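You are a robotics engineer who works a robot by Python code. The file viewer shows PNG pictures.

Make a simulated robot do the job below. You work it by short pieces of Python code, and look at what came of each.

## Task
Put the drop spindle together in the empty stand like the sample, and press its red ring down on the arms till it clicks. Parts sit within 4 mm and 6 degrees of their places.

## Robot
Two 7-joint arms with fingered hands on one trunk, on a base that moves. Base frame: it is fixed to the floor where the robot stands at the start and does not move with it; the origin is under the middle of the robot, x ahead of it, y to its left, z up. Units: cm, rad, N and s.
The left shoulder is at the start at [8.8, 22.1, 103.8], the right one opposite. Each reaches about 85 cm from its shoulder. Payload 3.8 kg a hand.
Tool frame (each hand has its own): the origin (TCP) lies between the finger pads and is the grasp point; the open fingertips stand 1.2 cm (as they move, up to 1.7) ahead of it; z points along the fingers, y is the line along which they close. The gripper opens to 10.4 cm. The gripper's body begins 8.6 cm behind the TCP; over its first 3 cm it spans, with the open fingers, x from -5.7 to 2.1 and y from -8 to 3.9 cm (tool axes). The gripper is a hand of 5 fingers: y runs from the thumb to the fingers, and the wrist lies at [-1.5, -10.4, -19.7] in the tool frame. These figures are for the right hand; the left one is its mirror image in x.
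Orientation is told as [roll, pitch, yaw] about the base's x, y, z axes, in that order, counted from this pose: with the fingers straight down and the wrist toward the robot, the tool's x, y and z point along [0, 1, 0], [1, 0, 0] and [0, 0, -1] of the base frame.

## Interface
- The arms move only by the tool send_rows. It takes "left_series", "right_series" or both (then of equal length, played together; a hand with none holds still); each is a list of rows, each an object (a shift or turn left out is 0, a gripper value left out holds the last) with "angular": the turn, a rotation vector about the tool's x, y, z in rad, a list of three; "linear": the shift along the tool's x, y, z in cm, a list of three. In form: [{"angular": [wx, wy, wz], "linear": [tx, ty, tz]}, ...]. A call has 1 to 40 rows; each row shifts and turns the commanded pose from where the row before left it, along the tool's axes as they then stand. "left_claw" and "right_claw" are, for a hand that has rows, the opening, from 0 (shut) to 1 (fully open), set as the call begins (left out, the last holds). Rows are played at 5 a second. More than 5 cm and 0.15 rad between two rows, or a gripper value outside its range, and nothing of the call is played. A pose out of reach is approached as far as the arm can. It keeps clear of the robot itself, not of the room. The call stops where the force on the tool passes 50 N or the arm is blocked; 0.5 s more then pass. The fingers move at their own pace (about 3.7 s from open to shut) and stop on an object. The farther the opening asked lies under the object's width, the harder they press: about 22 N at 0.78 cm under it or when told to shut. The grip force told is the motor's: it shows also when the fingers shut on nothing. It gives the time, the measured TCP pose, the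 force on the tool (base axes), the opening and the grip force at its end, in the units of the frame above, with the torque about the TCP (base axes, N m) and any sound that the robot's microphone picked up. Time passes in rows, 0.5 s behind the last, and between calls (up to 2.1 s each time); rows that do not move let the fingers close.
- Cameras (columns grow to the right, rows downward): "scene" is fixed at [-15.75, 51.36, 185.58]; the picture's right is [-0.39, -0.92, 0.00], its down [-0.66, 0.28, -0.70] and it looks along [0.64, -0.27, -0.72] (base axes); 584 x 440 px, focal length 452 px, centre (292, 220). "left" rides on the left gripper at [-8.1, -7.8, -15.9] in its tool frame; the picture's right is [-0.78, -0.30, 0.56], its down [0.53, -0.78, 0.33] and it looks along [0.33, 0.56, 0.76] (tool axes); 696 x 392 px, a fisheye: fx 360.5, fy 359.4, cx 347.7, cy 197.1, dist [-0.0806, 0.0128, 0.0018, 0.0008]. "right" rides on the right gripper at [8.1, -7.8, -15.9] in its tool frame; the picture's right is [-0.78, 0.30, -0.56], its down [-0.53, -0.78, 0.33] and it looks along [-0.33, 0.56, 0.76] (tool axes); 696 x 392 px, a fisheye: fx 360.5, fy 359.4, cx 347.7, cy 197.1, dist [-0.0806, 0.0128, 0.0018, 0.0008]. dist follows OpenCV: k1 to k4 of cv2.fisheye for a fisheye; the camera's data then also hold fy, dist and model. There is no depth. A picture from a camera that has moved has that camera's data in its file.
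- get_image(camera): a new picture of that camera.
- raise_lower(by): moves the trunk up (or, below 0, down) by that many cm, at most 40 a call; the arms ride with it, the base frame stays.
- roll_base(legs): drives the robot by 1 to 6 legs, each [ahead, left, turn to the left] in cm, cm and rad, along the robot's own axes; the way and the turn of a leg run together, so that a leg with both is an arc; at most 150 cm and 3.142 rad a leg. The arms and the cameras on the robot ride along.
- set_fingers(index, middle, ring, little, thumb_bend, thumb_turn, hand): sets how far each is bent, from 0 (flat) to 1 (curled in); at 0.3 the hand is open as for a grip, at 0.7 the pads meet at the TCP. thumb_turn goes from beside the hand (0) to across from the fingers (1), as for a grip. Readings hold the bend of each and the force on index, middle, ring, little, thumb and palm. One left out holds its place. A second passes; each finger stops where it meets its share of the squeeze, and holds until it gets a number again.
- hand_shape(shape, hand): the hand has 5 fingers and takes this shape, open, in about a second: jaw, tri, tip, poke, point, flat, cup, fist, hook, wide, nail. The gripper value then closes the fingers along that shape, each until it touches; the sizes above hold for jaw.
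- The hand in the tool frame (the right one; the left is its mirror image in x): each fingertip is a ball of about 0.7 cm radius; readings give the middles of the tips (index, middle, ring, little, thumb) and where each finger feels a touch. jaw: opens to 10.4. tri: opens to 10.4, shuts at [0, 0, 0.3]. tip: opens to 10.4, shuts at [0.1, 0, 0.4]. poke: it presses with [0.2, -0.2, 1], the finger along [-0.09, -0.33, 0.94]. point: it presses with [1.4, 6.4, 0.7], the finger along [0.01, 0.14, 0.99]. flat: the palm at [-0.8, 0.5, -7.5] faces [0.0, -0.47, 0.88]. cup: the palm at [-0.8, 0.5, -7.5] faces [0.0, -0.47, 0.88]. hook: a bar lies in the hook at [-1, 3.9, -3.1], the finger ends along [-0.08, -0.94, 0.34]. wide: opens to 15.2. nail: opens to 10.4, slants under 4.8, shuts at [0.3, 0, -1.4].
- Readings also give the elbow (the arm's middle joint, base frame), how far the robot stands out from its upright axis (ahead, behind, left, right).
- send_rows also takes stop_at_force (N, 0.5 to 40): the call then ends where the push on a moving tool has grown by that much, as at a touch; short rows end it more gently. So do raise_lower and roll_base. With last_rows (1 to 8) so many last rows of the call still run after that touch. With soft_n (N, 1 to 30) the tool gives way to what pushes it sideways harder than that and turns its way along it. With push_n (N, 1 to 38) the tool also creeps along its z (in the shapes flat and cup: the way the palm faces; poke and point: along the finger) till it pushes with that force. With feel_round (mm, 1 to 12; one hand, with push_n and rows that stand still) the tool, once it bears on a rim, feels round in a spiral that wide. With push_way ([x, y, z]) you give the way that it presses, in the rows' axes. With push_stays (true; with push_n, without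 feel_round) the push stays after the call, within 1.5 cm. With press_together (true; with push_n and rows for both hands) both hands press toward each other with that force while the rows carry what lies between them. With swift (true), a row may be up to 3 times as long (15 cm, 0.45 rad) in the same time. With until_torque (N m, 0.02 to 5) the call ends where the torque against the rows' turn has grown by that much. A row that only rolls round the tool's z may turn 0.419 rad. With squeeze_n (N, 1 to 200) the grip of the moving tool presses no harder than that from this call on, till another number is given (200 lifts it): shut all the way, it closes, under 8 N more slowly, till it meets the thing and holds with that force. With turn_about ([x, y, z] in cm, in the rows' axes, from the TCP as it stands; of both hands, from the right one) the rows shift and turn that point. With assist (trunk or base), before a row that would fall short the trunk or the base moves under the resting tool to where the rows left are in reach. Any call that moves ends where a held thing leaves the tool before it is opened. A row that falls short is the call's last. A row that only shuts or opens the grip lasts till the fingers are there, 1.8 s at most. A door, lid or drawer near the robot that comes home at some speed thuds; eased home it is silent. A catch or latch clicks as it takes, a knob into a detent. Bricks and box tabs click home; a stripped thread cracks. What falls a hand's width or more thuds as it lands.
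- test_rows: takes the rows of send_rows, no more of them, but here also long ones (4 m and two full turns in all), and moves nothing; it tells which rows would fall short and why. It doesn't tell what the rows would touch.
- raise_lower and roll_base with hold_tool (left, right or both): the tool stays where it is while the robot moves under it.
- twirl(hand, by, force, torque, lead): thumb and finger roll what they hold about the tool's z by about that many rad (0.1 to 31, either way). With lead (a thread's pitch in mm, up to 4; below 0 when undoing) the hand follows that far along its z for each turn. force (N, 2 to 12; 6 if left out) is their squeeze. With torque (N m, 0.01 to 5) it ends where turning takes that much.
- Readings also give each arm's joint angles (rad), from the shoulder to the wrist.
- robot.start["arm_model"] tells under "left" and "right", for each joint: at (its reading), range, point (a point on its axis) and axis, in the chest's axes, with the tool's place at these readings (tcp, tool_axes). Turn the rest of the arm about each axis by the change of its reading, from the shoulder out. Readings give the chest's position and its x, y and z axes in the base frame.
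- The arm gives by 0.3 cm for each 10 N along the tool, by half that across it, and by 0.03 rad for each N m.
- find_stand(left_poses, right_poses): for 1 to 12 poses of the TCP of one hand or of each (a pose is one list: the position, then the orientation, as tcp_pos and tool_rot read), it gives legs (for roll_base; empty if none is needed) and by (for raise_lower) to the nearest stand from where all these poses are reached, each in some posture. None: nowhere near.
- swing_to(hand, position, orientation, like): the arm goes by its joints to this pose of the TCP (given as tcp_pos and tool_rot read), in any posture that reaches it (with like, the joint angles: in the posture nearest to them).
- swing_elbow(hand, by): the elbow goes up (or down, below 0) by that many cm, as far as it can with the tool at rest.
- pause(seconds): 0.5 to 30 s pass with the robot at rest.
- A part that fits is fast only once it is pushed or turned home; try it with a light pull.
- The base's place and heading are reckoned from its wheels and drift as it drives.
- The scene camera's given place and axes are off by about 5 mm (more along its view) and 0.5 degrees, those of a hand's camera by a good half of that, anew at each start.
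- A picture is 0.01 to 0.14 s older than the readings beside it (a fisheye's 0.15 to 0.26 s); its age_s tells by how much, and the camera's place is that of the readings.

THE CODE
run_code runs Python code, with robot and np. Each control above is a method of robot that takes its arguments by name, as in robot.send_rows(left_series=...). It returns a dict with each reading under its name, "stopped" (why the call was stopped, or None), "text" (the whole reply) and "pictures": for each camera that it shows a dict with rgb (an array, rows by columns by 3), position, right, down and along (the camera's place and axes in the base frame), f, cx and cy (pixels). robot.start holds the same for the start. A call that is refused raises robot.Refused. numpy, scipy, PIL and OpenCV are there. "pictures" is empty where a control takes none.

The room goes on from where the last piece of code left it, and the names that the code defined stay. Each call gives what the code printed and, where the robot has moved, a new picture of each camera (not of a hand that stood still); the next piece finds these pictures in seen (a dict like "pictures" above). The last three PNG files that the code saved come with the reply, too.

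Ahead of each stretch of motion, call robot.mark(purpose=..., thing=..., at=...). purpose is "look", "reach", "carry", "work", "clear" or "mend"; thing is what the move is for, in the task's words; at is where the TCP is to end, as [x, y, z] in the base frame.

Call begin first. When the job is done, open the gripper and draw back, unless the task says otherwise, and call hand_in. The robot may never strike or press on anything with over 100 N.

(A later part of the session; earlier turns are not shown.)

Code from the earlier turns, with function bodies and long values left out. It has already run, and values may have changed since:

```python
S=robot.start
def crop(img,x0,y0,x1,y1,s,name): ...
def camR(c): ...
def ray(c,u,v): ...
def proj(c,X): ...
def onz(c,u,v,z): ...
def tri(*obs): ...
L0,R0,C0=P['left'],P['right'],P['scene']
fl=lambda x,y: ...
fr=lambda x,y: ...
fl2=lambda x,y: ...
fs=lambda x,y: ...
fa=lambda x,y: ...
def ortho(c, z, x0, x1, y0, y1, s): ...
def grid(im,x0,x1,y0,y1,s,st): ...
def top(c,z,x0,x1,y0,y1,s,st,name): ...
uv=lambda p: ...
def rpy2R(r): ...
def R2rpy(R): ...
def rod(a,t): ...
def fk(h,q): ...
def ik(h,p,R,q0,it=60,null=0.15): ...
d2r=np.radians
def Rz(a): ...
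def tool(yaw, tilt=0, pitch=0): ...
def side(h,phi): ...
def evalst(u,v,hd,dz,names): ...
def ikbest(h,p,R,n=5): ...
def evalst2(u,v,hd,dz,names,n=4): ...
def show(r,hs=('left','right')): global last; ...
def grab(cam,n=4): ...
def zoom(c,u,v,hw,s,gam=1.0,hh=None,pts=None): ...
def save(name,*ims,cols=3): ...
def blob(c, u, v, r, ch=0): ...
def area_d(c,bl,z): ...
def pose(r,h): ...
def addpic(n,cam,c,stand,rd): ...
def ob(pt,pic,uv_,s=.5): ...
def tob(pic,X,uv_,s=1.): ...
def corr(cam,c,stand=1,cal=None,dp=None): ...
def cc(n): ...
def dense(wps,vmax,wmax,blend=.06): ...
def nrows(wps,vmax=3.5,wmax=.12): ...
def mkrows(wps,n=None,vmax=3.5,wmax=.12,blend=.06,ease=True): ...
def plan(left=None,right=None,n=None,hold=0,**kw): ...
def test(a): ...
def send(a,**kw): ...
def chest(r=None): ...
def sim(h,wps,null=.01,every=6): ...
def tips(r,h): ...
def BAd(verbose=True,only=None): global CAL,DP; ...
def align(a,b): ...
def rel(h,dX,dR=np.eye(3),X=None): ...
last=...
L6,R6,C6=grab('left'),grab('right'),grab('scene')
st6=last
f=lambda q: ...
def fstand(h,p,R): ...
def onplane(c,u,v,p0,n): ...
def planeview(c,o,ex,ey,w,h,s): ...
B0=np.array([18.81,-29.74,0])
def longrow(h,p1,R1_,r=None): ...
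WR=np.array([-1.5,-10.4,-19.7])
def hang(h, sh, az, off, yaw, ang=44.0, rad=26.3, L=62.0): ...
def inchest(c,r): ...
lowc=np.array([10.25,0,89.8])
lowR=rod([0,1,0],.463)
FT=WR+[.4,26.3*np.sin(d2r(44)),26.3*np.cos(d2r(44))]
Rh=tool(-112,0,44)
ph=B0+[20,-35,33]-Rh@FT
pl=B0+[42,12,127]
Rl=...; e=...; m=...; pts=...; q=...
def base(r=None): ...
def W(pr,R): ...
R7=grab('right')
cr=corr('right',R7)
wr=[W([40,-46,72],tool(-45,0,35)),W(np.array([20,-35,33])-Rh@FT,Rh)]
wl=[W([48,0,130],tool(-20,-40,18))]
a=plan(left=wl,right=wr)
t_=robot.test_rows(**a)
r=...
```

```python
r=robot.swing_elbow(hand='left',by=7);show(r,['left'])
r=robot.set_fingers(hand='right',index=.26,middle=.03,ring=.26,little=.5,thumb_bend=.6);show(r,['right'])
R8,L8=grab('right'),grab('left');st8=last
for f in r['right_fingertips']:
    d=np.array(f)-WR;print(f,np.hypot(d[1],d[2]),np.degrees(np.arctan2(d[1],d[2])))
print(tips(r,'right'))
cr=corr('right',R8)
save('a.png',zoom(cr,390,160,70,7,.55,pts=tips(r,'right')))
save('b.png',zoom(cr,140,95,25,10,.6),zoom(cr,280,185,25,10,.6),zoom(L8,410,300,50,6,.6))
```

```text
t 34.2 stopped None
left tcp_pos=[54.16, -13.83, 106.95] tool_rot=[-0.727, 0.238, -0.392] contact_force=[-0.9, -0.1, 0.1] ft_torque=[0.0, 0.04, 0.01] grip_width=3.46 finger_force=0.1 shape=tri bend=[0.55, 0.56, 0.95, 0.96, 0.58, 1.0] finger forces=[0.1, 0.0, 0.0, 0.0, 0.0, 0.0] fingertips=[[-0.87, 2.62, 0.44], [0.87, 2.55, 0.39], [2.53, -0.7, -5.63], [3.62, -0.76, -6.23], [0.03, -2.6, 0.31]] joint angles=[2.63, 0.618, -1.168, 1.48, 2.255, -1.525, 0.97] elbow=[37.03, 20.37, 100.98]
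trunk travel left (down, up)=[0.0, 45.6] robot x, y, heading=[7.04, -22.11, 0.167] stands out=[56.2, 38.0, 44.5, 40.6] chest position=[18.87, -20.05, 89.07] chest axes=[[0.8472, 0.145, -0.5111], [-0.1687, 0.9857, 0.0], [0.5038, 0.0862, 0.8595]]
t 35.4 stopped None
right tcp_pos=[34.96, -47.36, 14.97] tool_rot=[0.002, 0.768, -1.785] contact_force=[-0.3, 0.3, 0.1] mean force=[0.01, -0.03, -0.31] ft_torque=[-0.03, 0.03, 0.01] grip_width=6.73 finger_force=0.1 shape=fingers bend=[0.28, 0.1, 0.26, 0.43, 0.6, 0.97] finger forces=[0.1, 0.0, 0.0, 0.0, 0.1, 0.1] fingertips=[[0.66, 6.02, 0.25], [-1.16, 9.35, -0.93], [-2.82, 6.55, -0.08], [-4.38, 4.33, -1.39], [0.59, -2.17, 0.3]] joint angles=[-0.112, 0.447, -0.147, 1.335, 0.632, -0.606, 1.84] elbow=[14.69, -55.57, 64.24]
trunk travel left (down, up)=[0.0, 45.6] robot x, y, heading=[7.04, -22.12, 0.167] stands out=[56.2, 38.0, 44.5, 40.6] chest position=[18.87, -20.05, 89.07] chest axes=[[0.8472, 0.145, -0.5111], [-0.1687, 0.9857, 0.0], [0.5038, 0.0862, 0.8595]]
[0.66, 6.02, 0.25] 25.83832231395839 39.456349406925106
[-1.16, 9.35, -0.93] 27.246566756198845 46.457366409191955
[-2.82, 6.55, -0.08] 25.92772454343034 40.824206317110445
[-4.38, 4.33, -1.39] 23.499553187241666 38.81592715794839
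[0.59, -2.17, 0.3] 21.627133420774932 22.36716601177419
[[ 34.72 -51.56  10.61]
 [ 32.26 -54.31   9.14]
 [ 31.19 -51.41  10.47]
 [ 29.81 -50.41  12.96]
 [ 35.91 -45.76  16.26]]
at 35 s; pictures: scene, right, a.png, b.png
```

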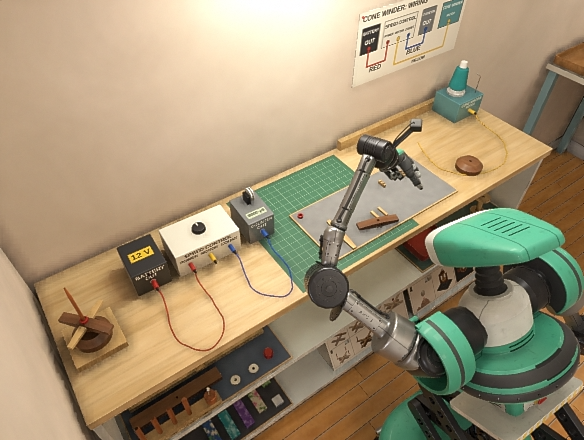

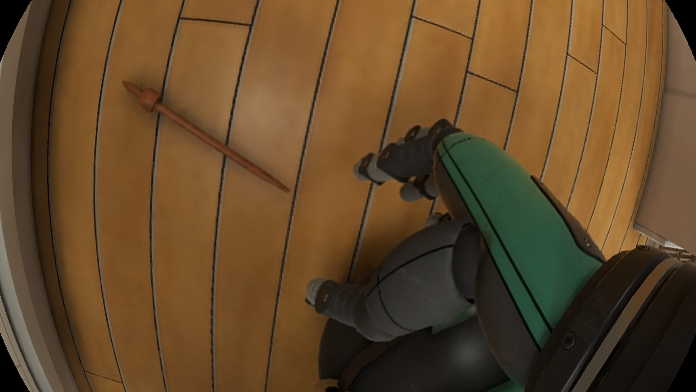

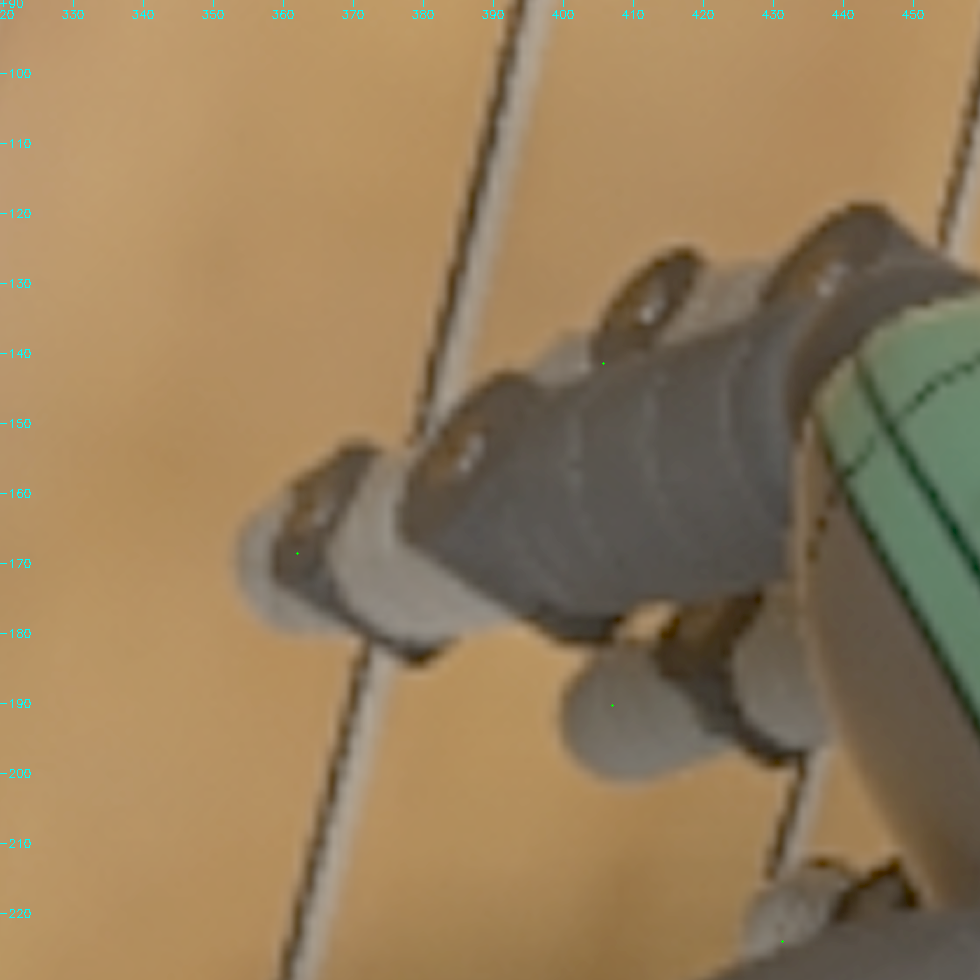

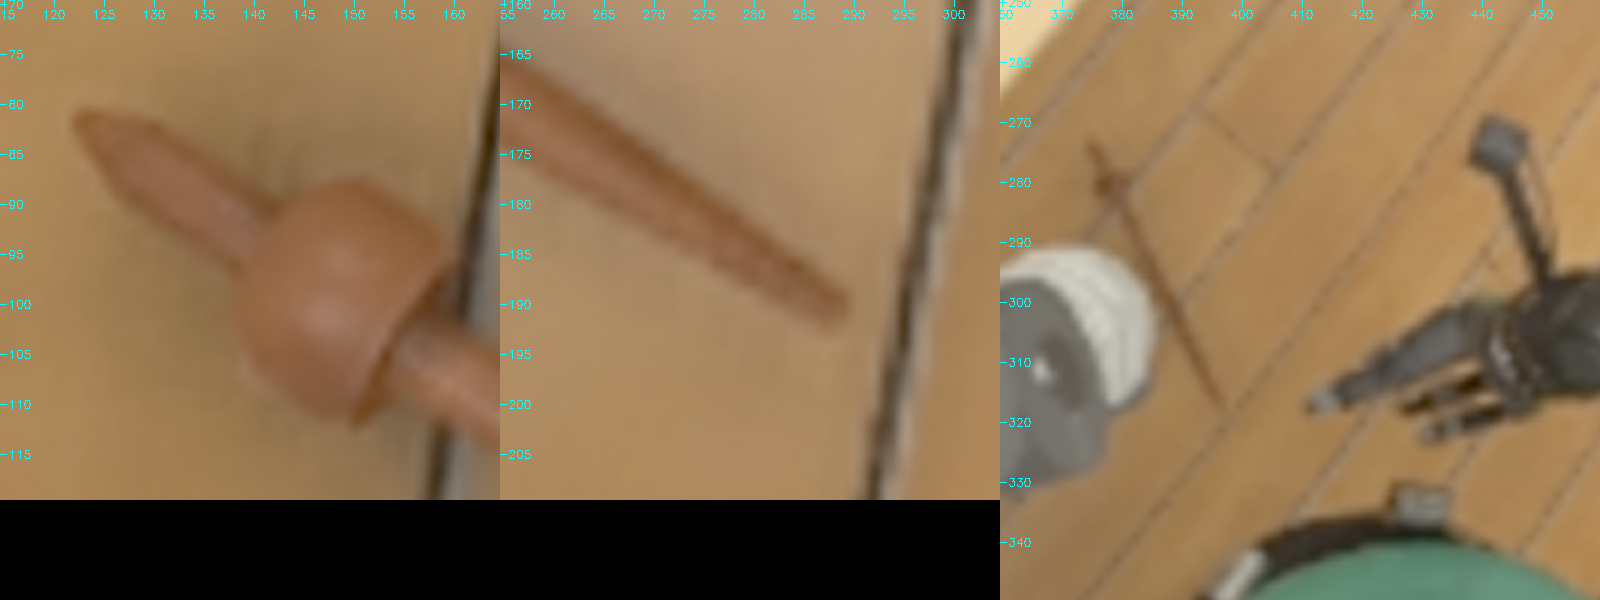

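```python
cl=corr('left',L8)
f1,t1=onz(cr,122.3,81.2,1.3),onz(cr,288.6,190.8,.2);print(f1,t1,np.linalg.norm(f1-t1))
print(tri((cr,122.3,81.2),(cl,374.5,273.3)),tri((cr,288.6,190.8),(cl,396.8,318)))
yawF=np.degrees(np.arctan2(*(f1-t1)[[1,0]]))-90;b,hd=base();print('yaw',yawF,'rel',yawF-hd)
c_,Rc=chest();sh=c_+Rc@fk('right',last['right_joint angles'])[2][1];print('shoulder rel',Rz(-hd)@(sh-b))
GT=np.array([-1.1,7.6,-.28])  # shaft axis in the closed fork
for a_ in (22,28,34):
  for az in (-20,-45,-70):
    for off in (4,6,8,10,12):
        R=tool(yawF,0,a_);w=sh+Rz(hd+az)@[off,0,0];w[2]=1.0-(R@(GT-WR))[2];p=w-R@WR
        x=robot.test_rows(right_series=[longrow('right',p+[0,0,5],R),dict(linear=[float(v) for v in R.T@[0,0,-5]])])
        print(a_,az,off,'L %.1f'%np.linalg.norm(w-sh),'grip rel',Rz(-hd)@(p+R@GT-b),x['text'].split('\n')[0][:150])
```

```text
[ 55.51 -49.79   1.3 ] [ 36.79 -45.81   0.2 ] 19.17119622536794
(array([ 55.5 , -49.62,   0.98]), [0.19, 0.19]) (array([ 36.92, -45.78,   0.06]), [0.15, 0.15])
yaw -101.97926832439305 rel -111.69119656765804
shoulder rel [ 15.42 -22.06  87.06]
22 -20 4 L 61.4 grip rel [ 16.07 -32.32   1.  ] right hand would fall short: row 1, 2 (row 1: the arm would meet the robot's body; short by 1.5 cm and 0.07 rad; no clear posture reaches the last pos
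22 -20 6 L 61.6 grip rel [ 17.95 -33.     1.  ] right hand would fall short: row 1, 2 (row 1: the arm would meet the robot's body; short by 0.3 cm and 0.017 rad; no clear posture reaches the last po
22 -20 8 L 61.8 grip rel [ 19.83 -33.69   1.  ] every row is in reach
22 -20 10 L 62.1 grip rel [ 21.71 -34.37   1.  ] every row is in reach
22 -20 12 L 62.5 grip rel [ 23.59 -35.06   1.  ] every row is in reach
22 -45 4 L 61.4 grip rel [ 15.14 -33.78   1.  ] right hand would fall short: row 1, 2 (row 1: the arm would meet the robot's body; short by 1.0 cm and 0.052 rad; no clear posture reaches the last po
22 -45 6 L 61.6 grip rel [ 16.56 -35.19   1.  ] right hand would fall short: row 2 (row 2: the arm would meet the robot's body; short by 2.9 cm and 0.0 rad; no clear posture reaches the last pose fr
22 -45 8 L 61.8 grip rel [ 17.97 -36.61   1.  ] every row is in reach
22 -45 10 L 62.1 grip rel [ 19.39 -38.02   1.  ] every row is in reach
22 -45 12 L 62.5 grip rel [ 20.8  -39.44   1.  ] every row is in reach
22 -70 4 L 61.4 grip rel [ 13.68 -34.71   1.  ] right hand would fall short: row 1, 2 (row 1: the arm would meet the robot's body; short by 1.0 cm and 0.035 rad; no clear posture reaches the last po
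22 -70 6 L 61.6 grip rel [ 14.37 -36.59   1.  ] right hand would fall short: row 2 (row 2: the arm would meet the robot's body; short by 3.2 cm and 0.0 rad; no clear posture reaches the last pose fr
22 -70 8 L 61.8 grip rel [ 15.05 -38.47   1.  ] every row is in reach
22 -70 10 L 62.1 grip rel [ 15.74 -40.35   1.  ] every row is in reach
22 -70 12 L 62.5 grip rel [ 16.42 -42.23   1.  ] every row is in reach
28 -20 4 L 60.6 grip rel [ 17.05 -29.87   1.  ] right hand would fall short: row 1, 2 (row 1: the arm would meet the robot's body; short by 1.9 cm and 0.07 rad; no clear posture reaches the last pos
28 -20 6 L 60.8 grip rel [ 18.93 -30.55   1.  ] right hand would fall short: row 2 (row 2: the arm would meet the robot's body; short by 4.9 cm and 0.0 rad; no clear posture reaches the last pose fr
28 -20 8 L 61.0 grip rel [ 20.81 -31.24   1.  ] every row is in reach
28 -20 10 L 61.3 grip rel [ 22.69 -31.92   1.  ] every row is in reach
28 -20 12 L 61.6 grip rel [ 24.57 -32.6    1.  ] every row is in reach
28 -45 4 L 60.6 grip rel [ 16.12 -31.33   1.  ] right hand would fall short: row 1, 2 (row 1: the arm would meet the robot's body; short by 1.2 cm and 0.052 rad; no clear posture reaches the last po
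28 -45 6 L 60.8 grip rel [ 17.53 -32.74   1.  ] right hand would fall short: row 2 (row 2: the arm would meet the robot's body; short by 3.3 cm and 0.0 rad; no clear posture reaches the last pose fr
28 -45 8 L 61.0 grip rel [ 18.95 -34.16   1.  ] every row is in reach
28 -45 10 L 61.3 grip rel [ 20.36 -35.57   1.  ] every row is in reach
28 -45 12 L 61.6 grip rel [ 21.78 -36.98   1.  ] every row is in reach
28 -70 4 L 60.6 grip rel [ 14.66 -32.26   1.  ] right hand would fall short: row 1, 2 (row 1: the arm would meet the robot's body; short by 1.3 cm and 0.052 rad; no clear posture reaches the last po
28 -70 6 L 60.8 grip rel [ 15.34 -34.14   1.  ] right hand would fall short: row 2 (row 2: the arm would meet the robot's body; short by 3.5 cm and 0.0 rad; no clear posture reaches the last pose fr
28 -70 8 L 61.0 grip rel [ 16.03 -36.02   1.  ] every row is in reach
28 -70 10 L 61.3 grip rel [ 16.71 -37.9    1.  ] every row is in reach
28 -70 12 L 61.6 grip rel [ 17.39 -39.78   1.  ] every row is in reach
34 -20 4 L 60.0 grip rel [ 18.05 -27.35   1.  ] right hand would fall short: row 1, 2 (row 1: the arm would meet the robot's body; short by 2.4 cm and 0.052 rad; no clear posture reaches the last po
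34 -20 6 L 60.2 grip rel [ 19.93 -28.03   1.  ] right hand would fall short: row 1, 2 (row 1: the arm would meet the robot's body; short by 0.5 cm and 0.017 rad; no clear posture reaches the last po
34 -20 8 L 60.4 grip rel [ 21.81 -28.71   1.  ] every row is in reach
34 -20 10 L 60.7 grip rel [ 23.69 -29.4    1.  ] every row is in reach
34 -20 12 L 61.1 grip rel [ 25.57 -30.08   1.  ] every row is in reach
34 -45 4 L 60.0 grip rel [ 17.12 -28.81   1.  ] right hand would fall short: row 1, 2 (row 1: the arm would meet the robot's body; short by 1.6 cm and 0.035 rad; no clear posture reaches the last po
34 -45 6 L 60.2 grip rel [ 18.54 -30.22   1.  ] right hand would fall short: row 2 (row 2: the arm would meet the robot's body; short by 3.3 cm and 0.0 rad; no clear posture reaches the last pose fr
34 -45 8 L 60.4 grip rel [ 19.95 -31.64   1.  ] every row is in reach
34 -45 10 L 60.7 grip rel [ 21.36 -33.05   1.  ] every row is in reach
34 -45 12 L 61.1 grip rel [ 22.78 -34.46   1.  ] every row is in reach
34 -70 4 L 60.0 grip rel [ 15.66 -29.74   1.  ] right hand would fall short: row 1, 2 (row 1: the arm would meet the robot's body; short by 1.6 cm and 0.035 rad; no clear posture reaches the last po
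34 -70 6 L 60.2 grip rel [ 16.35 -31.62   1.  ] right hand would fall short: row 2 (row 2: the arm would meet the robot's body; short by 3.5 cm and 0.0 rad; no clear posture reaches the last pose fr
34 -70 8 L 60.4 grip rel [ 17.03 -33.5    1.  ] every row is in reach
34 -70 10 L 60.7 grip rel [ 17.71 -35.38   1.  ] every row is in reach
34 -70 12 L 61.1 grip rel [ 18.4  -37.25   1.  ] every row is in reach
at 35 s; pictures: scene
```

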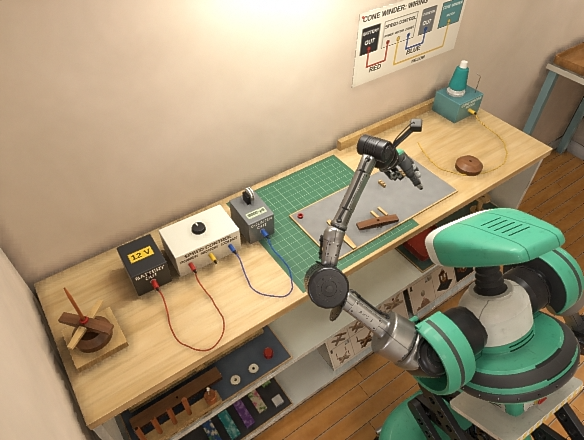

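```python
print('floor line',[uv(onz(cr,*q,0)) for q in [(45,190),(28,190)]])
# front edge of the bottom shelf from two views
def edge(obs):
    A=[];bb=[]
    for c,u_,v_ in obs:
        o,d=ray(c,u_,v_);o=uv(o)[[0,2]];d=uv(d)[[0,2]];n=np.array([d[1],-d[0]]);n/=np.linalg.norm(n);A.append(n);bb.append(n@o)
    return np.linalg.lstsq(np.array(A),np.array(bb),rcond=None)[0]
print('shelf edge',edge([(cr,27,190),(cc('R1'),200,305)]),edge([(cr,12,190),(cc('R1'),200,305)]))
sdF=(t1-f1)/np.linalg.norm(t1-f1);GF=(f1+t1)/2-sdF*(9.5-8.2);print(GF,uv(GF))
RF=tool(yawF,0,26);pF=GF-RF@GT;print('camera at the grip',uv(pF+RF@[8.1,-7.8,-15.9]))
leg=Rz(-hd)@(GF-b)-[20.5,-36,0];print(leg)
hov=pF-Rz(hd)@[leg[0],leg[1],0]+[0,0,4]
a=plan(right=[(hov,RF)],vmax=2,wmax=.08);test(a)
```

```text
floor line [array([ 54.02, -48.21,   0.  ]), array([ 57.15, -47.72,   0.  ])]
shelf edge [51.    7.16] [50.72  9.87]
[ 47.42 -48.07   0.82] [ 35.99 -57.13   0.82]
camera at the grip [ 47.26 -54.56  21.61]
[14.92  3.61  0.82]
every row is in reach
right fingertips at the last pose, as now bent (base frame): [[35.4, -52.9, 5.1], [32.9, -55.9, 4.6], [31.8, -52.8, 5.1], [30.6, -51.0, 7.2], [36.8, -45.6, 8.6]]
at 35 s; pictures: scene
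```

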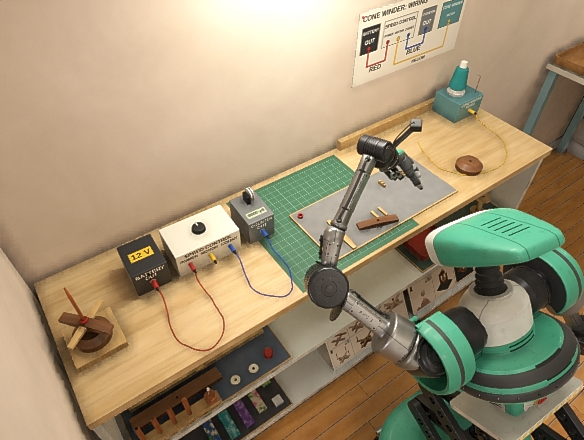

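```python
robot.mark(purpose='mend',thing='spindle shaft',at=[float(x) for x in pF])
r=send(a)
r=robot.roll_base(legs=[[14.9,3.6,0]],stop_at_force=6);show(r,['right'])
r=robot.pause(seconds=.5);last=r
R9,L9=grab('right'),grab('left');st9=last;cr=corr('right',R9);cl=corr('left',L9)
e=np.array([f1+sdF*s for s in np.arange(0,19.1,1)]);print(tips(r,'right'),proj(cr,[f1,t1]))
save('a.png',zoom(cr,385,180,110,5,.55,pts=np.r_[e,tips(r,'right')]))
save('b.png',zoom(cl,*proj(cl,GF)[0],50,8,.6))
```

```text
t 37.1 stopped None
right tcp_pos=[35.85, -47.49, 7.9] tool_rot=[0.0, 0.456, -1.78] contact_force=[0.4, -0.4, 0.3] ft_torque=[-0.02, -0.01, 0.0] grip_width=6.73 finger_force=0.0 shape=fingers bend=[0.28, 0.03, 0.26, 0.5, 0.62, 0.97] finger forces=[0.0, 0.0, 0.0, 0.1, 0.1, 0.0] fingertips=[[0.66, 6.02, 0.25], [-1.19, 10.25, -1.45], [-2.78, 6.53, -0.11], [-4.23, 3.6, -1.2], [0.51, -2.24, 0.34]] joint angles=[0.161, 0.195, -0.119, 0.96, -0.038, -0.661, 2.157] elbow=[19.27, -48.1, 59.02]
right joints allow a turn about the tool's z of=[1.047, -0.698] trunk travel left (down, up)=[0.0, 45.6] robot x, y, heading=[7.04, -22.12, 0.167] stands out=[56.2, 38.0, 44.6, 39.6] chest position=[18.87, -20.05, 89.07] chest axes=[[0.8472, 0.145, -0.5111], [-0.1687, 0.9857, 0.0], [0.5038, 0.0862, 0.8595]]
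t 40.9 stopped None
right tcp_pos=[50.51, -41.34, 7.92] tool_rot=[0.0, 0.458, -1.78] contact_force=[-0.5, 0.3, -0.6] ft_torque=[-0.02, -0.01, -0.01] grip_width=6.8 finger_force=0.1 shape=fingers bend=[0.28, 0.03, 0.26, 0.5, 0.62, 0.97] finger forces=[0.0, 0.0, 0.1, 0.0, 0.0, 0.1] fingertips=[[0.72, 6.11, 0.25], [-1.19, 10.25, -1.45], [-2.78, 6.53, -0.11], [-4.23, 3.6, -1.2], [0.51, -2.24, 0.34]] joint angles=[0.161, 0.195, -0.119, 0.96, -0.038, -0.661, 2.159] elbow=[34.17, -41.58, 59.22]
trunk travel left (down, up)=[-0.1, 45.5] robot x, y, heading=[21.68, -15.41, 0.17] stands out=[56.1, 35.6, 44.5, 39.6] chest position=[33.48, -13.87, 89.25] chest axes=[[0.8472, 0.1456, -0.5109], [-0.1693, 0.9856, 0.0002], [0.5036, 0.0863, 0.8596]]
[[ 50.09 -46.75   4.99]
 [ 47.29 -50.72   4.7 ]
 [ 46.55 -46.54   5.13]
 [ 45.58 -44.14   7.4 ]
 [ 51.45 -39.33   8.59]] [[286.64  99.83]
 [458.26 233.57]]
at 41 s; pictures: scene, right, left, a.png, b.png
```

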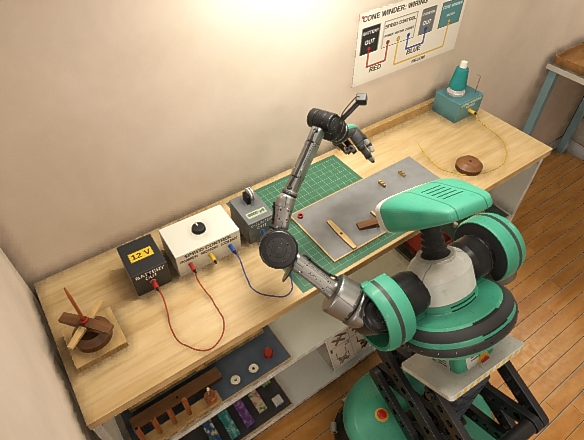

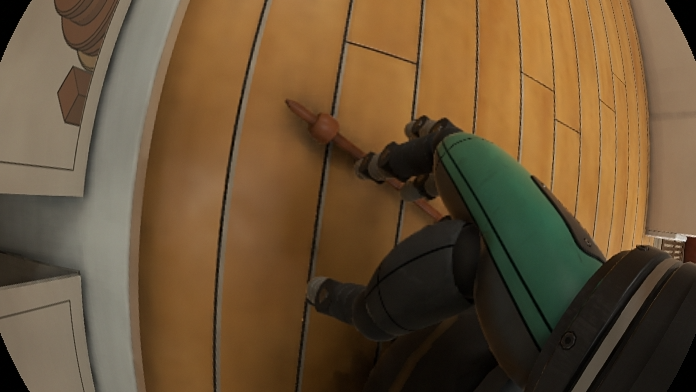

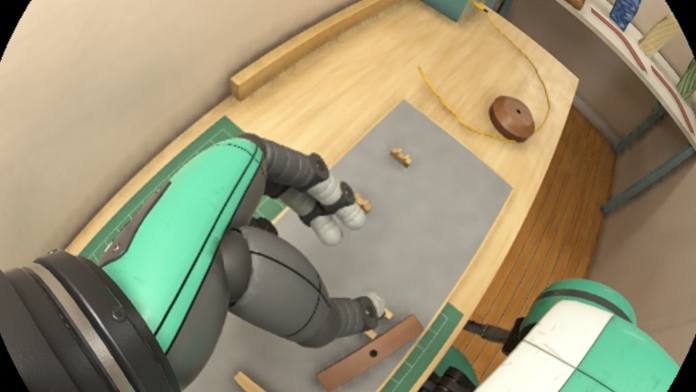

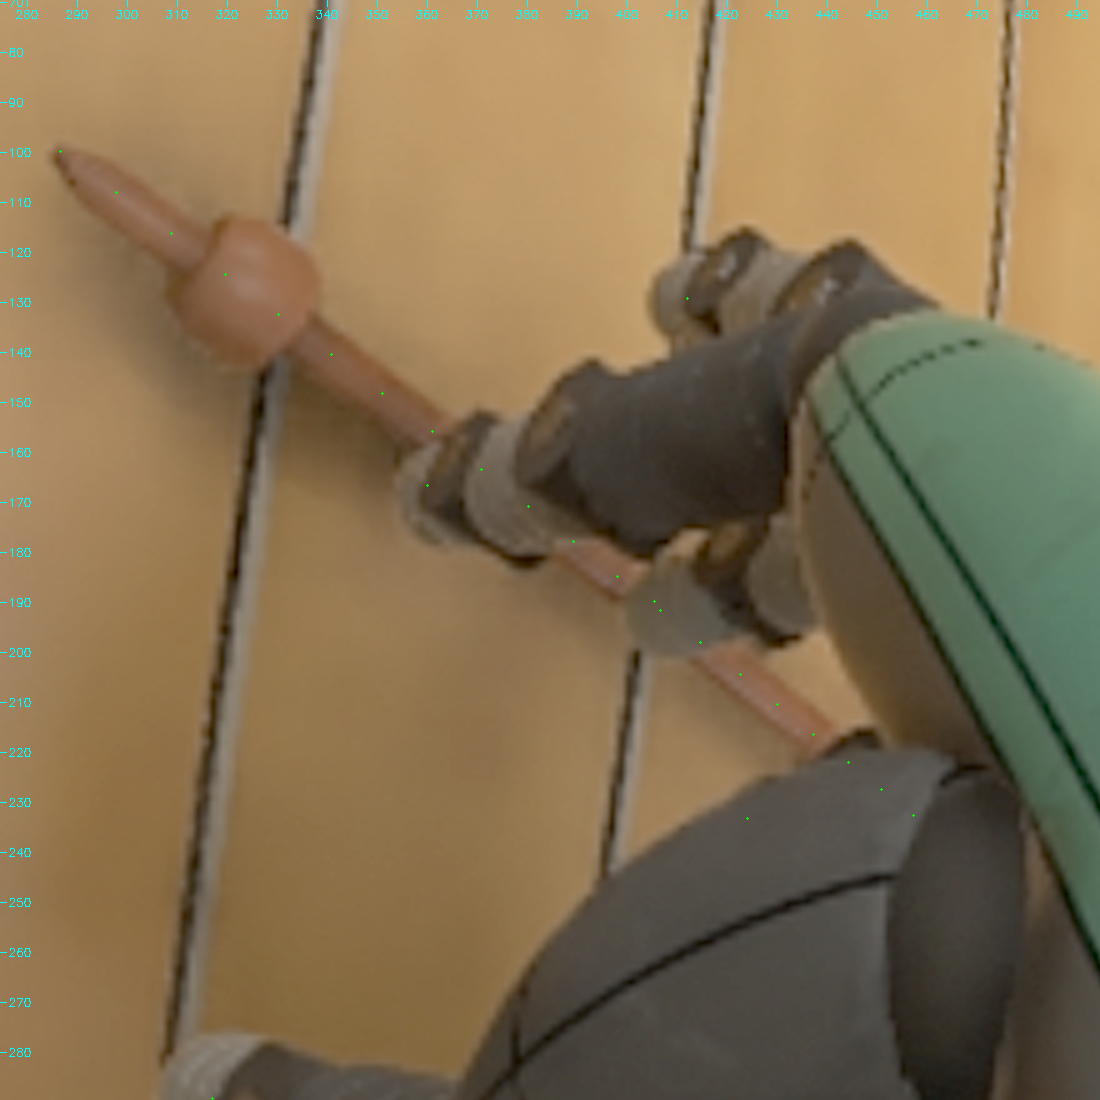

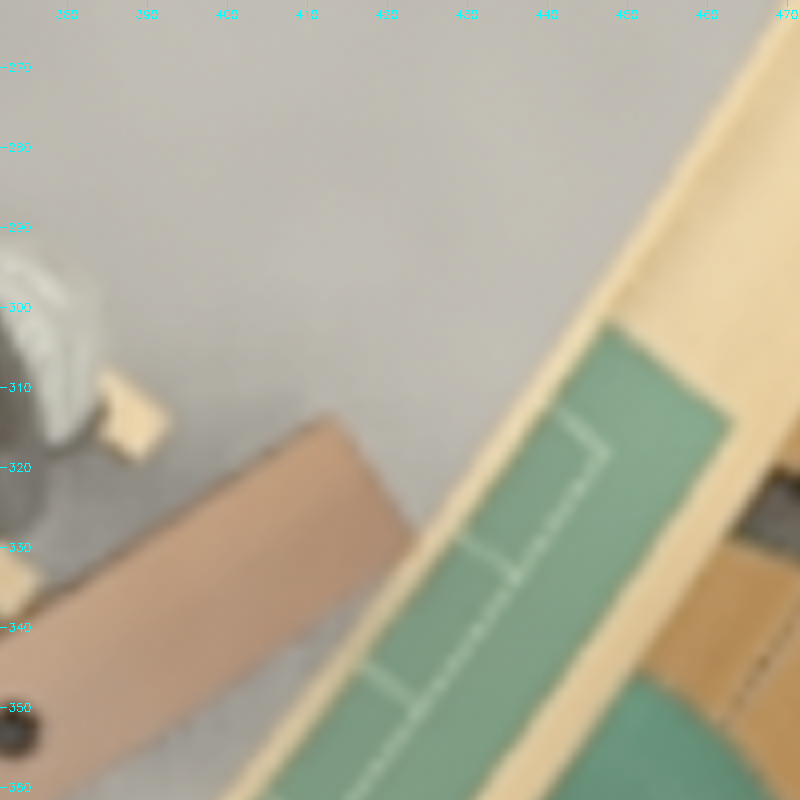

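```python
nF=np.array([-.2075,-.978,0]);dF=np.array([-.978,.2075,0]);T=tips(last,'right')
dR=rod(nF,d2r(3.5));print('tilt check (index up?)',(dR@(T[0]-T[1])-(T[0]-T[1])))
if (dR@(T[0]-T[1])-(T[0]-T[1]))[2]<0: dR=dR.T
w1=rel('right',dF*.55-nF*.15+[0,0,-2.3],dR,T[1]);w2=(w1[0]-[0,0,2.0],w1[1])
t_=robot.test_rows(**plan(right=[w1,w2],vmax=1));print(t_['text'])
if t_['text'].startswith('every'):
    r=send(plan(right=[w1],vmax=1,wmax=.03));T=tips(r,'right');print(T,(T-GF)@nF,(T-GF)@dF+8.2)
    r=send(plan(right=[rel('right',[0,0,.4-T[1][2]])],vmax=.3),stop_at_force=2.5);T=tips(r,'right');print(T,(T-GF)@nF,(T-GF)@dF+8.2)
    cr=corr('right',grab('right'));save('a.png',zoom(cr,385,160,110,5,.55,pts=np.r_[e,T]))
```

```text
tilt check (index up?) [-0.02  0.    0.12]
every row is in reach
right fingertips at the last pose, as now bent (base frame): [[49.5, -46.4, 0.8], [46.9, -50.4, 0.5], [46.0, -46.2, 0.7], [44.8, -43.8, 2.9], [50.7, -39.0, 4.4]]
t 42.6 stopped None
right tcp_pos=[49.72, -40.96, 5.6] tool_rot=[0.067, 0.453, -1.75] contact_force=[-1.3, -0.4, 0.8] ft_torque=[0.0, -0.02, 0.02] grip_width=7.01 finger_force=0.1 shape=fingers bend=[0.27, 0.03, 0.26, 0.5, 0.62, 0.97] finger forces=[0.0, 0.1, 0.0, 0.1, 0.0, 0.1] fingertips=[[0.62, 6.22, 0.08], [-1.19, 10.25, -1.45], [-2.78, 6.53, -0.11], [-4.23, 3.6, -1.2], [0.51, -2.24, 0.34]] joint angles=[0.232, 0.173, -0.173, 0.761, -0.173, -0.492, 2.327] elbow=[35.59, -40.16, 58.61]
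right joints allow a turn about the tool's z of=[0.873, -0.175] trunk travel left (down, up)=[-0.1, 45.5] robot x, y, heading=[21.67, -15.42, 0.17] stands out=[56.2, 35.6, 44.6, 39.2] chest position=[33.48, -13.86, 89.25] chest axes=[[0.8472, 0.1455, -0.5109], [-0.1693, 0.9856, 0.0], [0.5035, 0.0865, 0.8596]]
[[ 49.34 -46.56   2.84]
 [ 46.71 -50.39   2.34]
 [ 45.94 -46.21   2.67]
 [ 44.84 -43.77   4.85]
 [ 50.63 -38.94   6.31]] [-1.88  2.42 -1.51 -3.67 -9.59] [ 6.64  8.42 10.03 11.62  6.96]
t 44.7 stopped None
right tcp_pos=[49.78, -40.94, 3.83] tool_rot=[0.067, 0.452, -1.752] contact_force=[0.6, 0.4, 0.3] ft_torque=[-0.04, 0.03, 0.0] grip_width=7.11 finger_force=0.0 shape=fingers bend=[0.26, 0.03, 0.26, 0.5, 0.62, 0.97] finger forces=[0.0, 0.5, 0.0, 0.0, 0.0, 0.1] fingertips=[[0.71, 6.36, 0.2], [-1.06, 10.2, -1.66], [-2.78, 6.53, -0.11], [-4.23, 3.6, -1.2], [0.51, -2.24, 0.34]] touch=[None, [-1.07, 10.57, -0.96], None, None, None] joint angles=[0.375, 0.136, -0.166, 0.487, -0.251, -0.367, 2.377] elbow=[39.47, -38.89, 58.03]
right joints allow a turn about the tool's z of=[0.349, -0.175] trunk travel left (down, up)=[-0.1, 45.5] robot x, y, heading=[21.67, -15.41, 0.17] stands out=[56.2, 35.6, 44.6, 39.3] chest position=[33.48, -13.86, 89.25] chest axes=[[0.8472, 0.1455, -0.5109], [-0.1693, 0.9856, 0.0], [0.5035, 0.0865, 0.8597]]
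[[ 49.47 -46.63   0.92]
 [ 46.85 -50.44   0.8 ]
 [ 45.99 -46.18   0.91]
 [ 44.89 -43.74   3.08]
 [ 50.69 -38.92   4.53]] [-1.83  2.43 -1.55 -3.71 -9.62] [ 6.49  8.26  9.99 11.57  6.9 ]
at 45 s; pictures: scene, right, a.png
```

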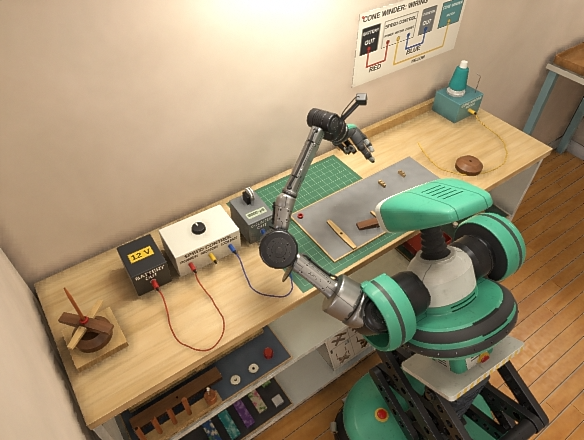

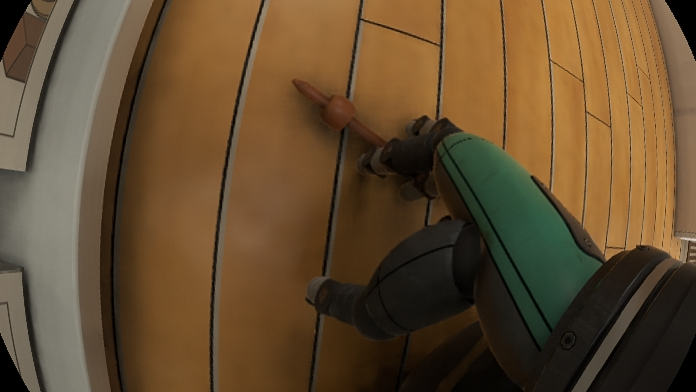

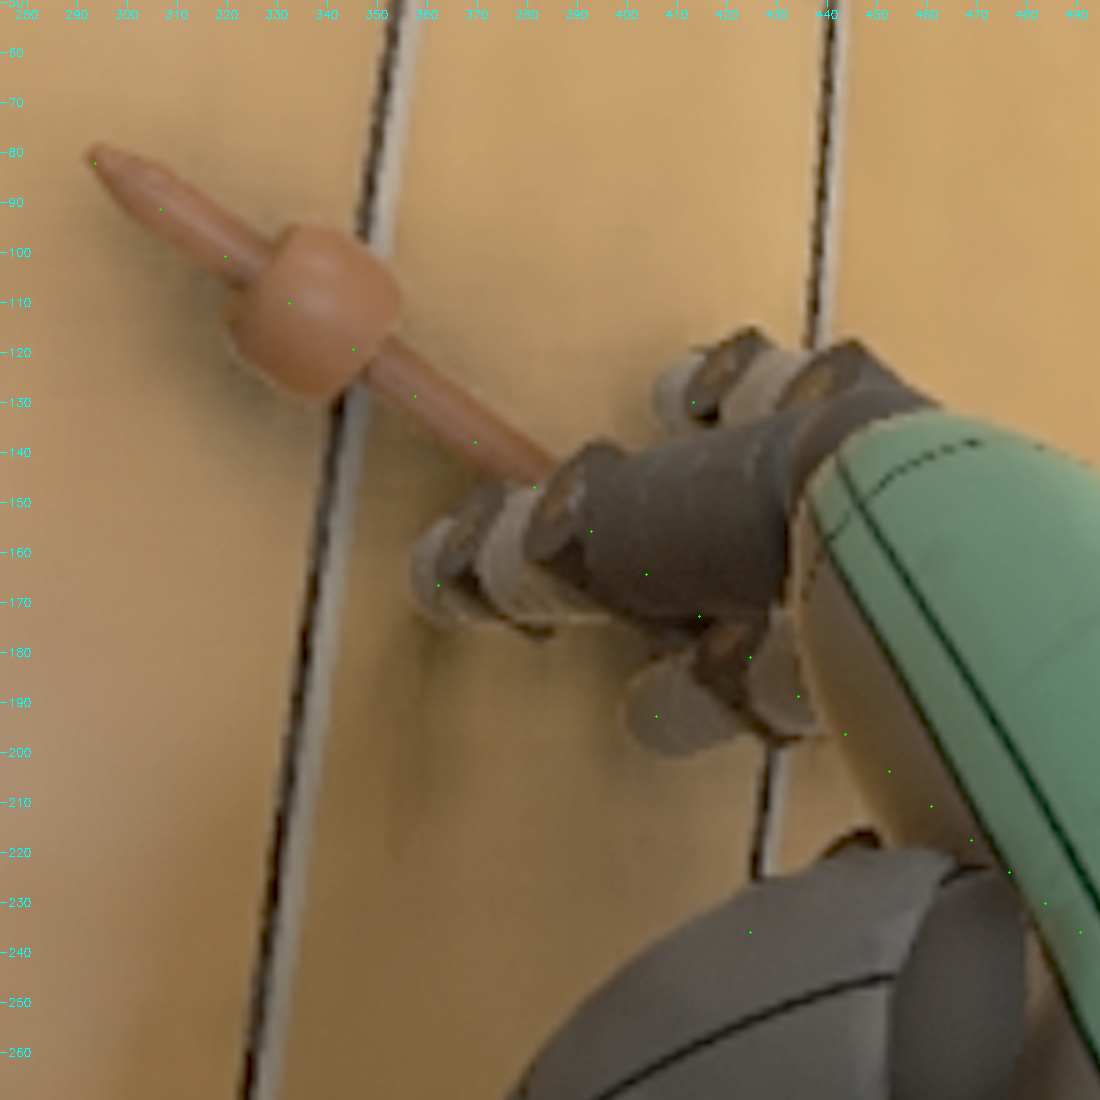

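```python
def fsum(r,h='right'):
    global last;last=r
    T=tips(r,h);print(r['time_s'],r['stopped'],'bend',r[h+'_bend'],'F',r[h+'_finger forces'],'tips',r[h+'_fingertips'][:3],'touch',r.get(h+'_touch'),'force',r[h+'_contact_force'],r.get('heard'));return T
r=robot.set_fingers(hand='right',index=.22,middle=.15,ring=.225);T=fsum(r);print((T[:3]-GF)@nF,T[:3,2])
r=robot.pause(seconds=1);T=fsum(r);print((T[:3]-GF)@nF,T[:3,2])
cr=corr('right',grab('right'));save('a.png',zoom(cr,385,160,110,5,.55,pts=np.r_[e,T]))
```

```text
45.6 None bend [0.22, 0.06, 0.22, 0.5, 0.62, 0.97] F [0.1, 2.4, 0.1, 0.1, 0.1, 0.0] tips [[0.77, 6.93, -0.2], [-1.04, 9.78, -1.1], [-2.76, 7.01, -0.39]] touch [None, [-1.25, 10.13, -0.71], None, None, None] force [-1.2, -2.1, 2.3] None
[-1.01  1.95 -0.86] [1.15 0.63 1.07]
46.6 None bend [0.22, 0.06, 0.22, 0.5, 0.62, 0.97] F [0.0, 2.5, 0.0, 0.0, 0.0, 0.1] tips [[0.77, 6.93, -0.2], [-1.04, 9.78, -1.1], [-2.76, 7.01, -0.39]] touch [None, [-1.25, 10.05, -0.7], None, None, None] force [-0.3, -1.9, 3.0] None
[-1.07  1.89 -0.91] [1.14 0.61 1.07]
at 47 s; pictures: scene, right, a.png
```

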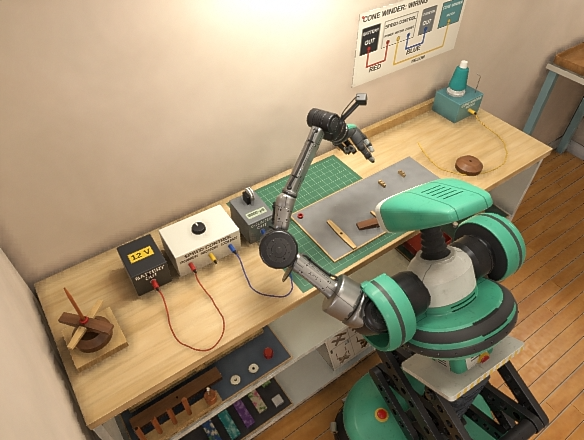

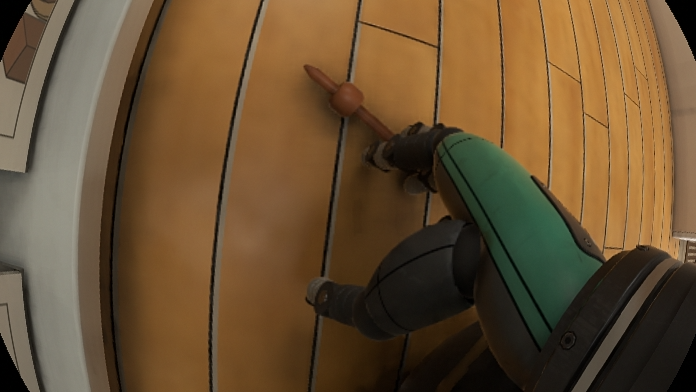

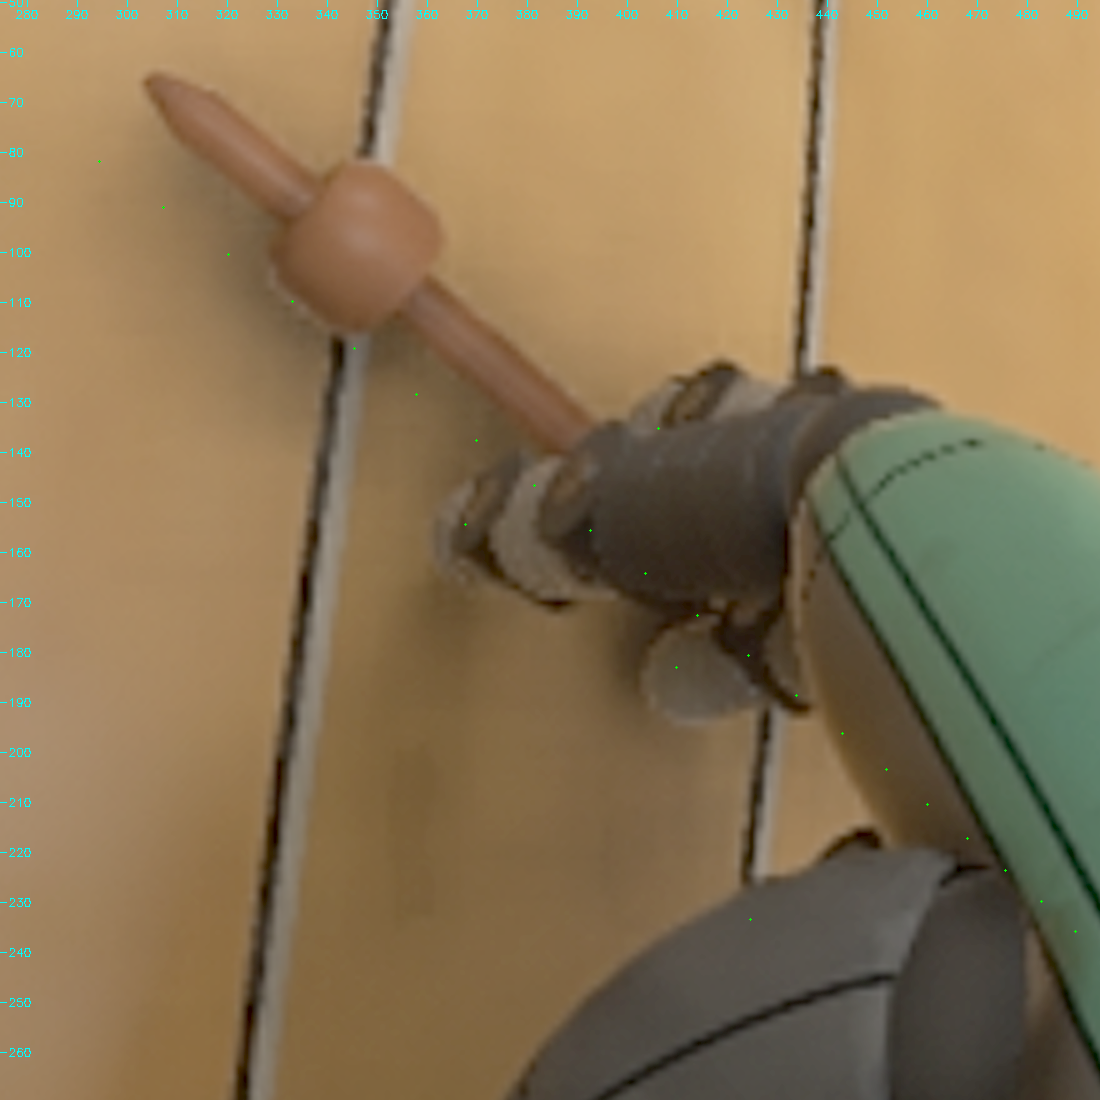

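```python
r=robot.set_fingers(hand='right',index=.255,middle=.06,ring=.26);T=fsum(r)
r=robot.send_rows(**plan(right=[rel('right',[0,0,.2])],n=2));T=fsum(r);print((T[:3]-GF)@nF,T[:3,2])
r=robot.set_fingers(hand='right',middle=.17);T=fsum(r);print((T[:3]-GF)@nF,T[:3,2])
r=robot.pause(seconds=1);T=fsum(r);print((T[:3]-GF)@nF,T[:3,2])
cr=corr('right',grab('right'));save('a.png',zoom(cr,385,160,110,5,.55,pts=np.r_[e,T]))
```

```text
47.9 None bend [0.25, 0.05, 0.26, 0.5, 0.62, 0.97] F [0.0, 3.3, 0.0, 0.0, 0.0, 0.1] tips [[0.81, 6.6, -0.06], [-1.18, 9.93, -1.07], [-2.8, 6.45, -0.15]] touch [None, [-1.19, 10.33, -0.71], None, None, None] force [-1.9, -2.2, 3.7] None
48.7 None bend [0.25, 0.05, 0.26, 0.5, 0.62, 0.97] F [0.0, 0.3, 0.0, 0.0, 0.1, 0.0] tips [[0.81, 6.6, -0.06], [-1.07, 9.92, -1.34], [-2.8, 6.45, -0.15]] touch [None, [-1.07, 10.22, -0.7], None, None, None] force [-0.2, -0.5, -0.4] None
[-1.45  2.09 -1.55] [0.99 0.57 0.92]
49.7 None bend [0.25, 0.1, 0.26, 0.5, 0.49, 0.97] F [0.0, 3.4, 0.0, 0.0, 0.0, 0.1] tips [[0.81, 6.6, -0.06], [-1.1, 9.22, -0.69], [-2.8, 6.45, -0.15]] touch [None, [-1.52, 9.85, -0.43], None, None, None] force [-1.3, -2.9, 3.3] None
[-1.2   1.44 -1.29] [1.37 0.71 1.3 ]
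50.7 None bend [0.25, 0.1, 0.26, 0.5, 0.49, 0.97] F [0.0, 3.4, 0.0, 0.0, 0.0, 0.1] tips [[0.81, 6.6, -0.06], [-1.1, 9.22, -0.69], [-2.8, 6.45, -0.15]] touch [None, [-1.46, 9.83, -0.42], None, None, None] force [0.3, -1.1, 3.0] None
[-1.21  1.43 -1.3 ] [1.37 0.71 1.3 ]
at 51 s; pictures: scene, right, a.png
```

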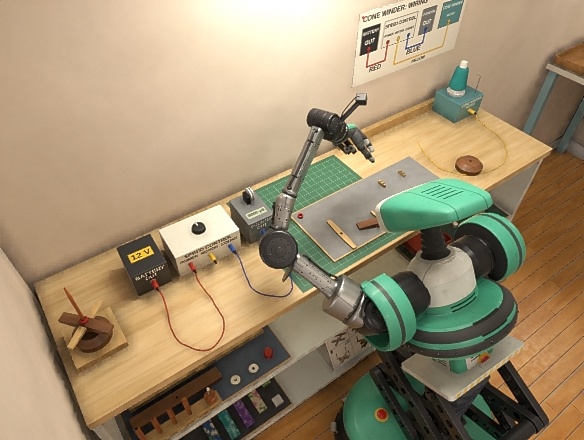

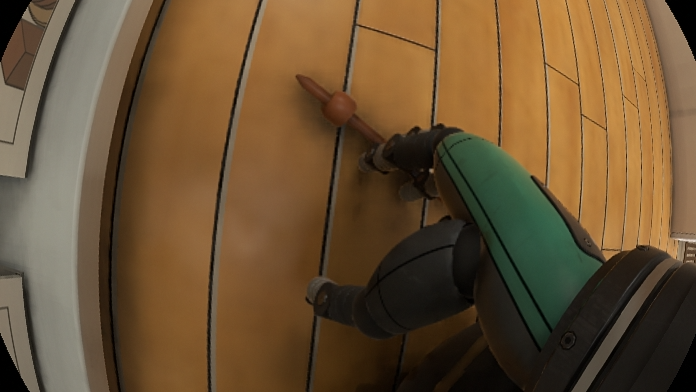

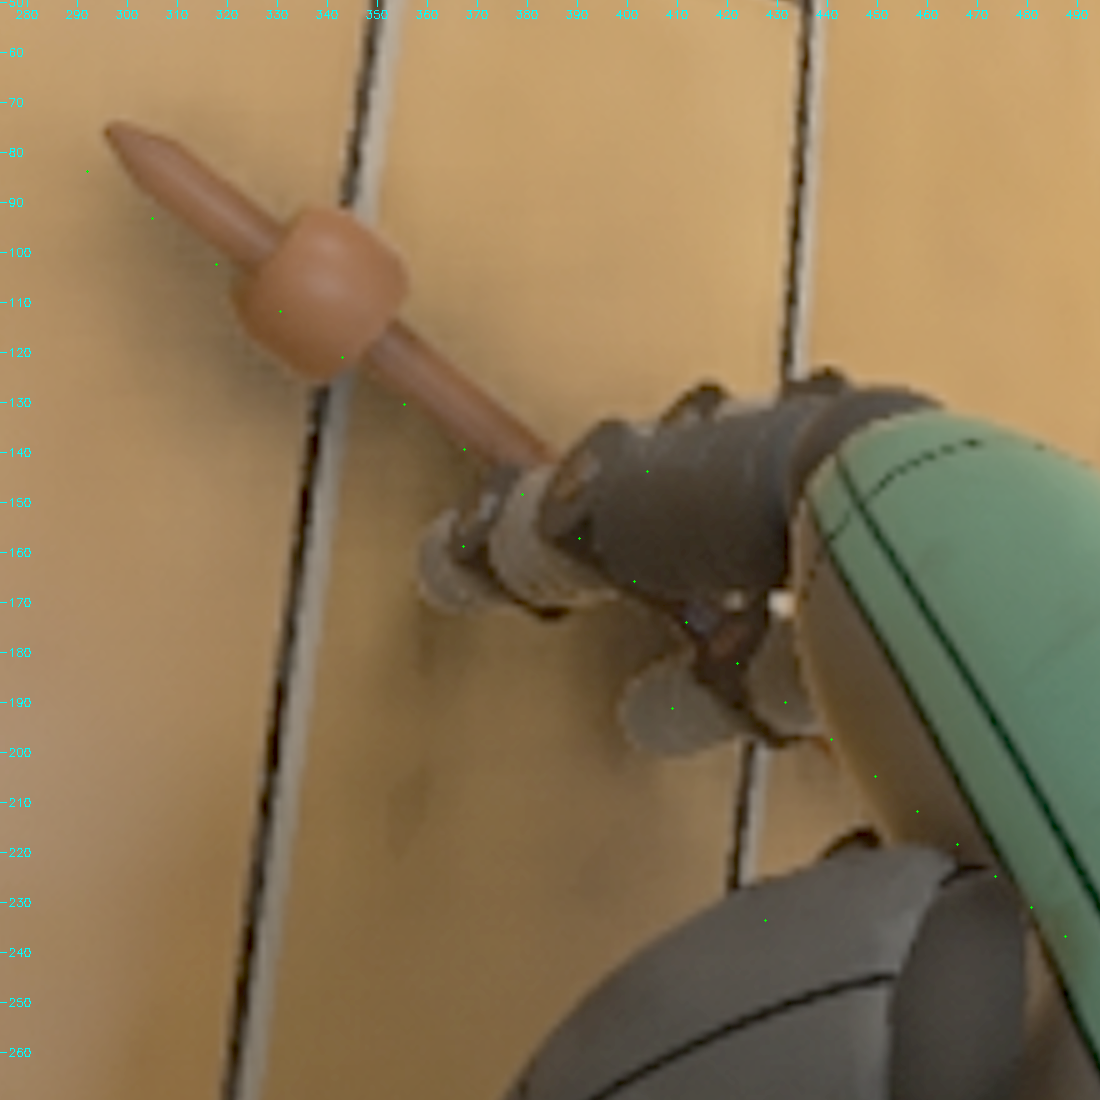

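```python
r=robot.set_fingers(hand='right',index=.17,middle=.02,ring=.18);T=fsum(r);print((T[:3]-GF)@nF,T[:3,2])
r=robot.pause(seconds=1);T=fsum(r);print((T[:3]-GF)@nF,T[:3,2],r['right_tcp_pos'])
cr=corr('right',grab('right'));save('a.png',zoom(cr,385,160,110,5,.55,pts=np.r_[e,T]))
```

```text
52.0 None bend [0.17, 0.02, 0.18, 0.5, 0.4, 0.97] F [0.0, 0.1, 0.0, 0.1, 0.1, 0.0] tips [[0.73, 7.67, -0.63], [-1.02, 10.32, -1.68], [-2.88, 7.56, -0.59]] touch None force [0.3, 0.2, -1.0] None
[-0.24  2.6  -0.36] [1.19 0.86 0.98]
53.0 None bend [0.17, 0.02, 0.18, 0.5, 0.47, 0.97] F [0.1, 0.0, 0.0, 0.0, 0.1, 0.1] tips [[0.73, 7.67, -0.63], [-1.02, 10.32, -1.68], [-2.88, 7.56, -0.59]] touch None force [1.0, -0.3, 0.0] None
[-0.23  2.61 -0.35] [1.19 0.86 0.98] [49.85, -41.02, 3.94]
at 53 s; pictures: scene, right, a.png
```

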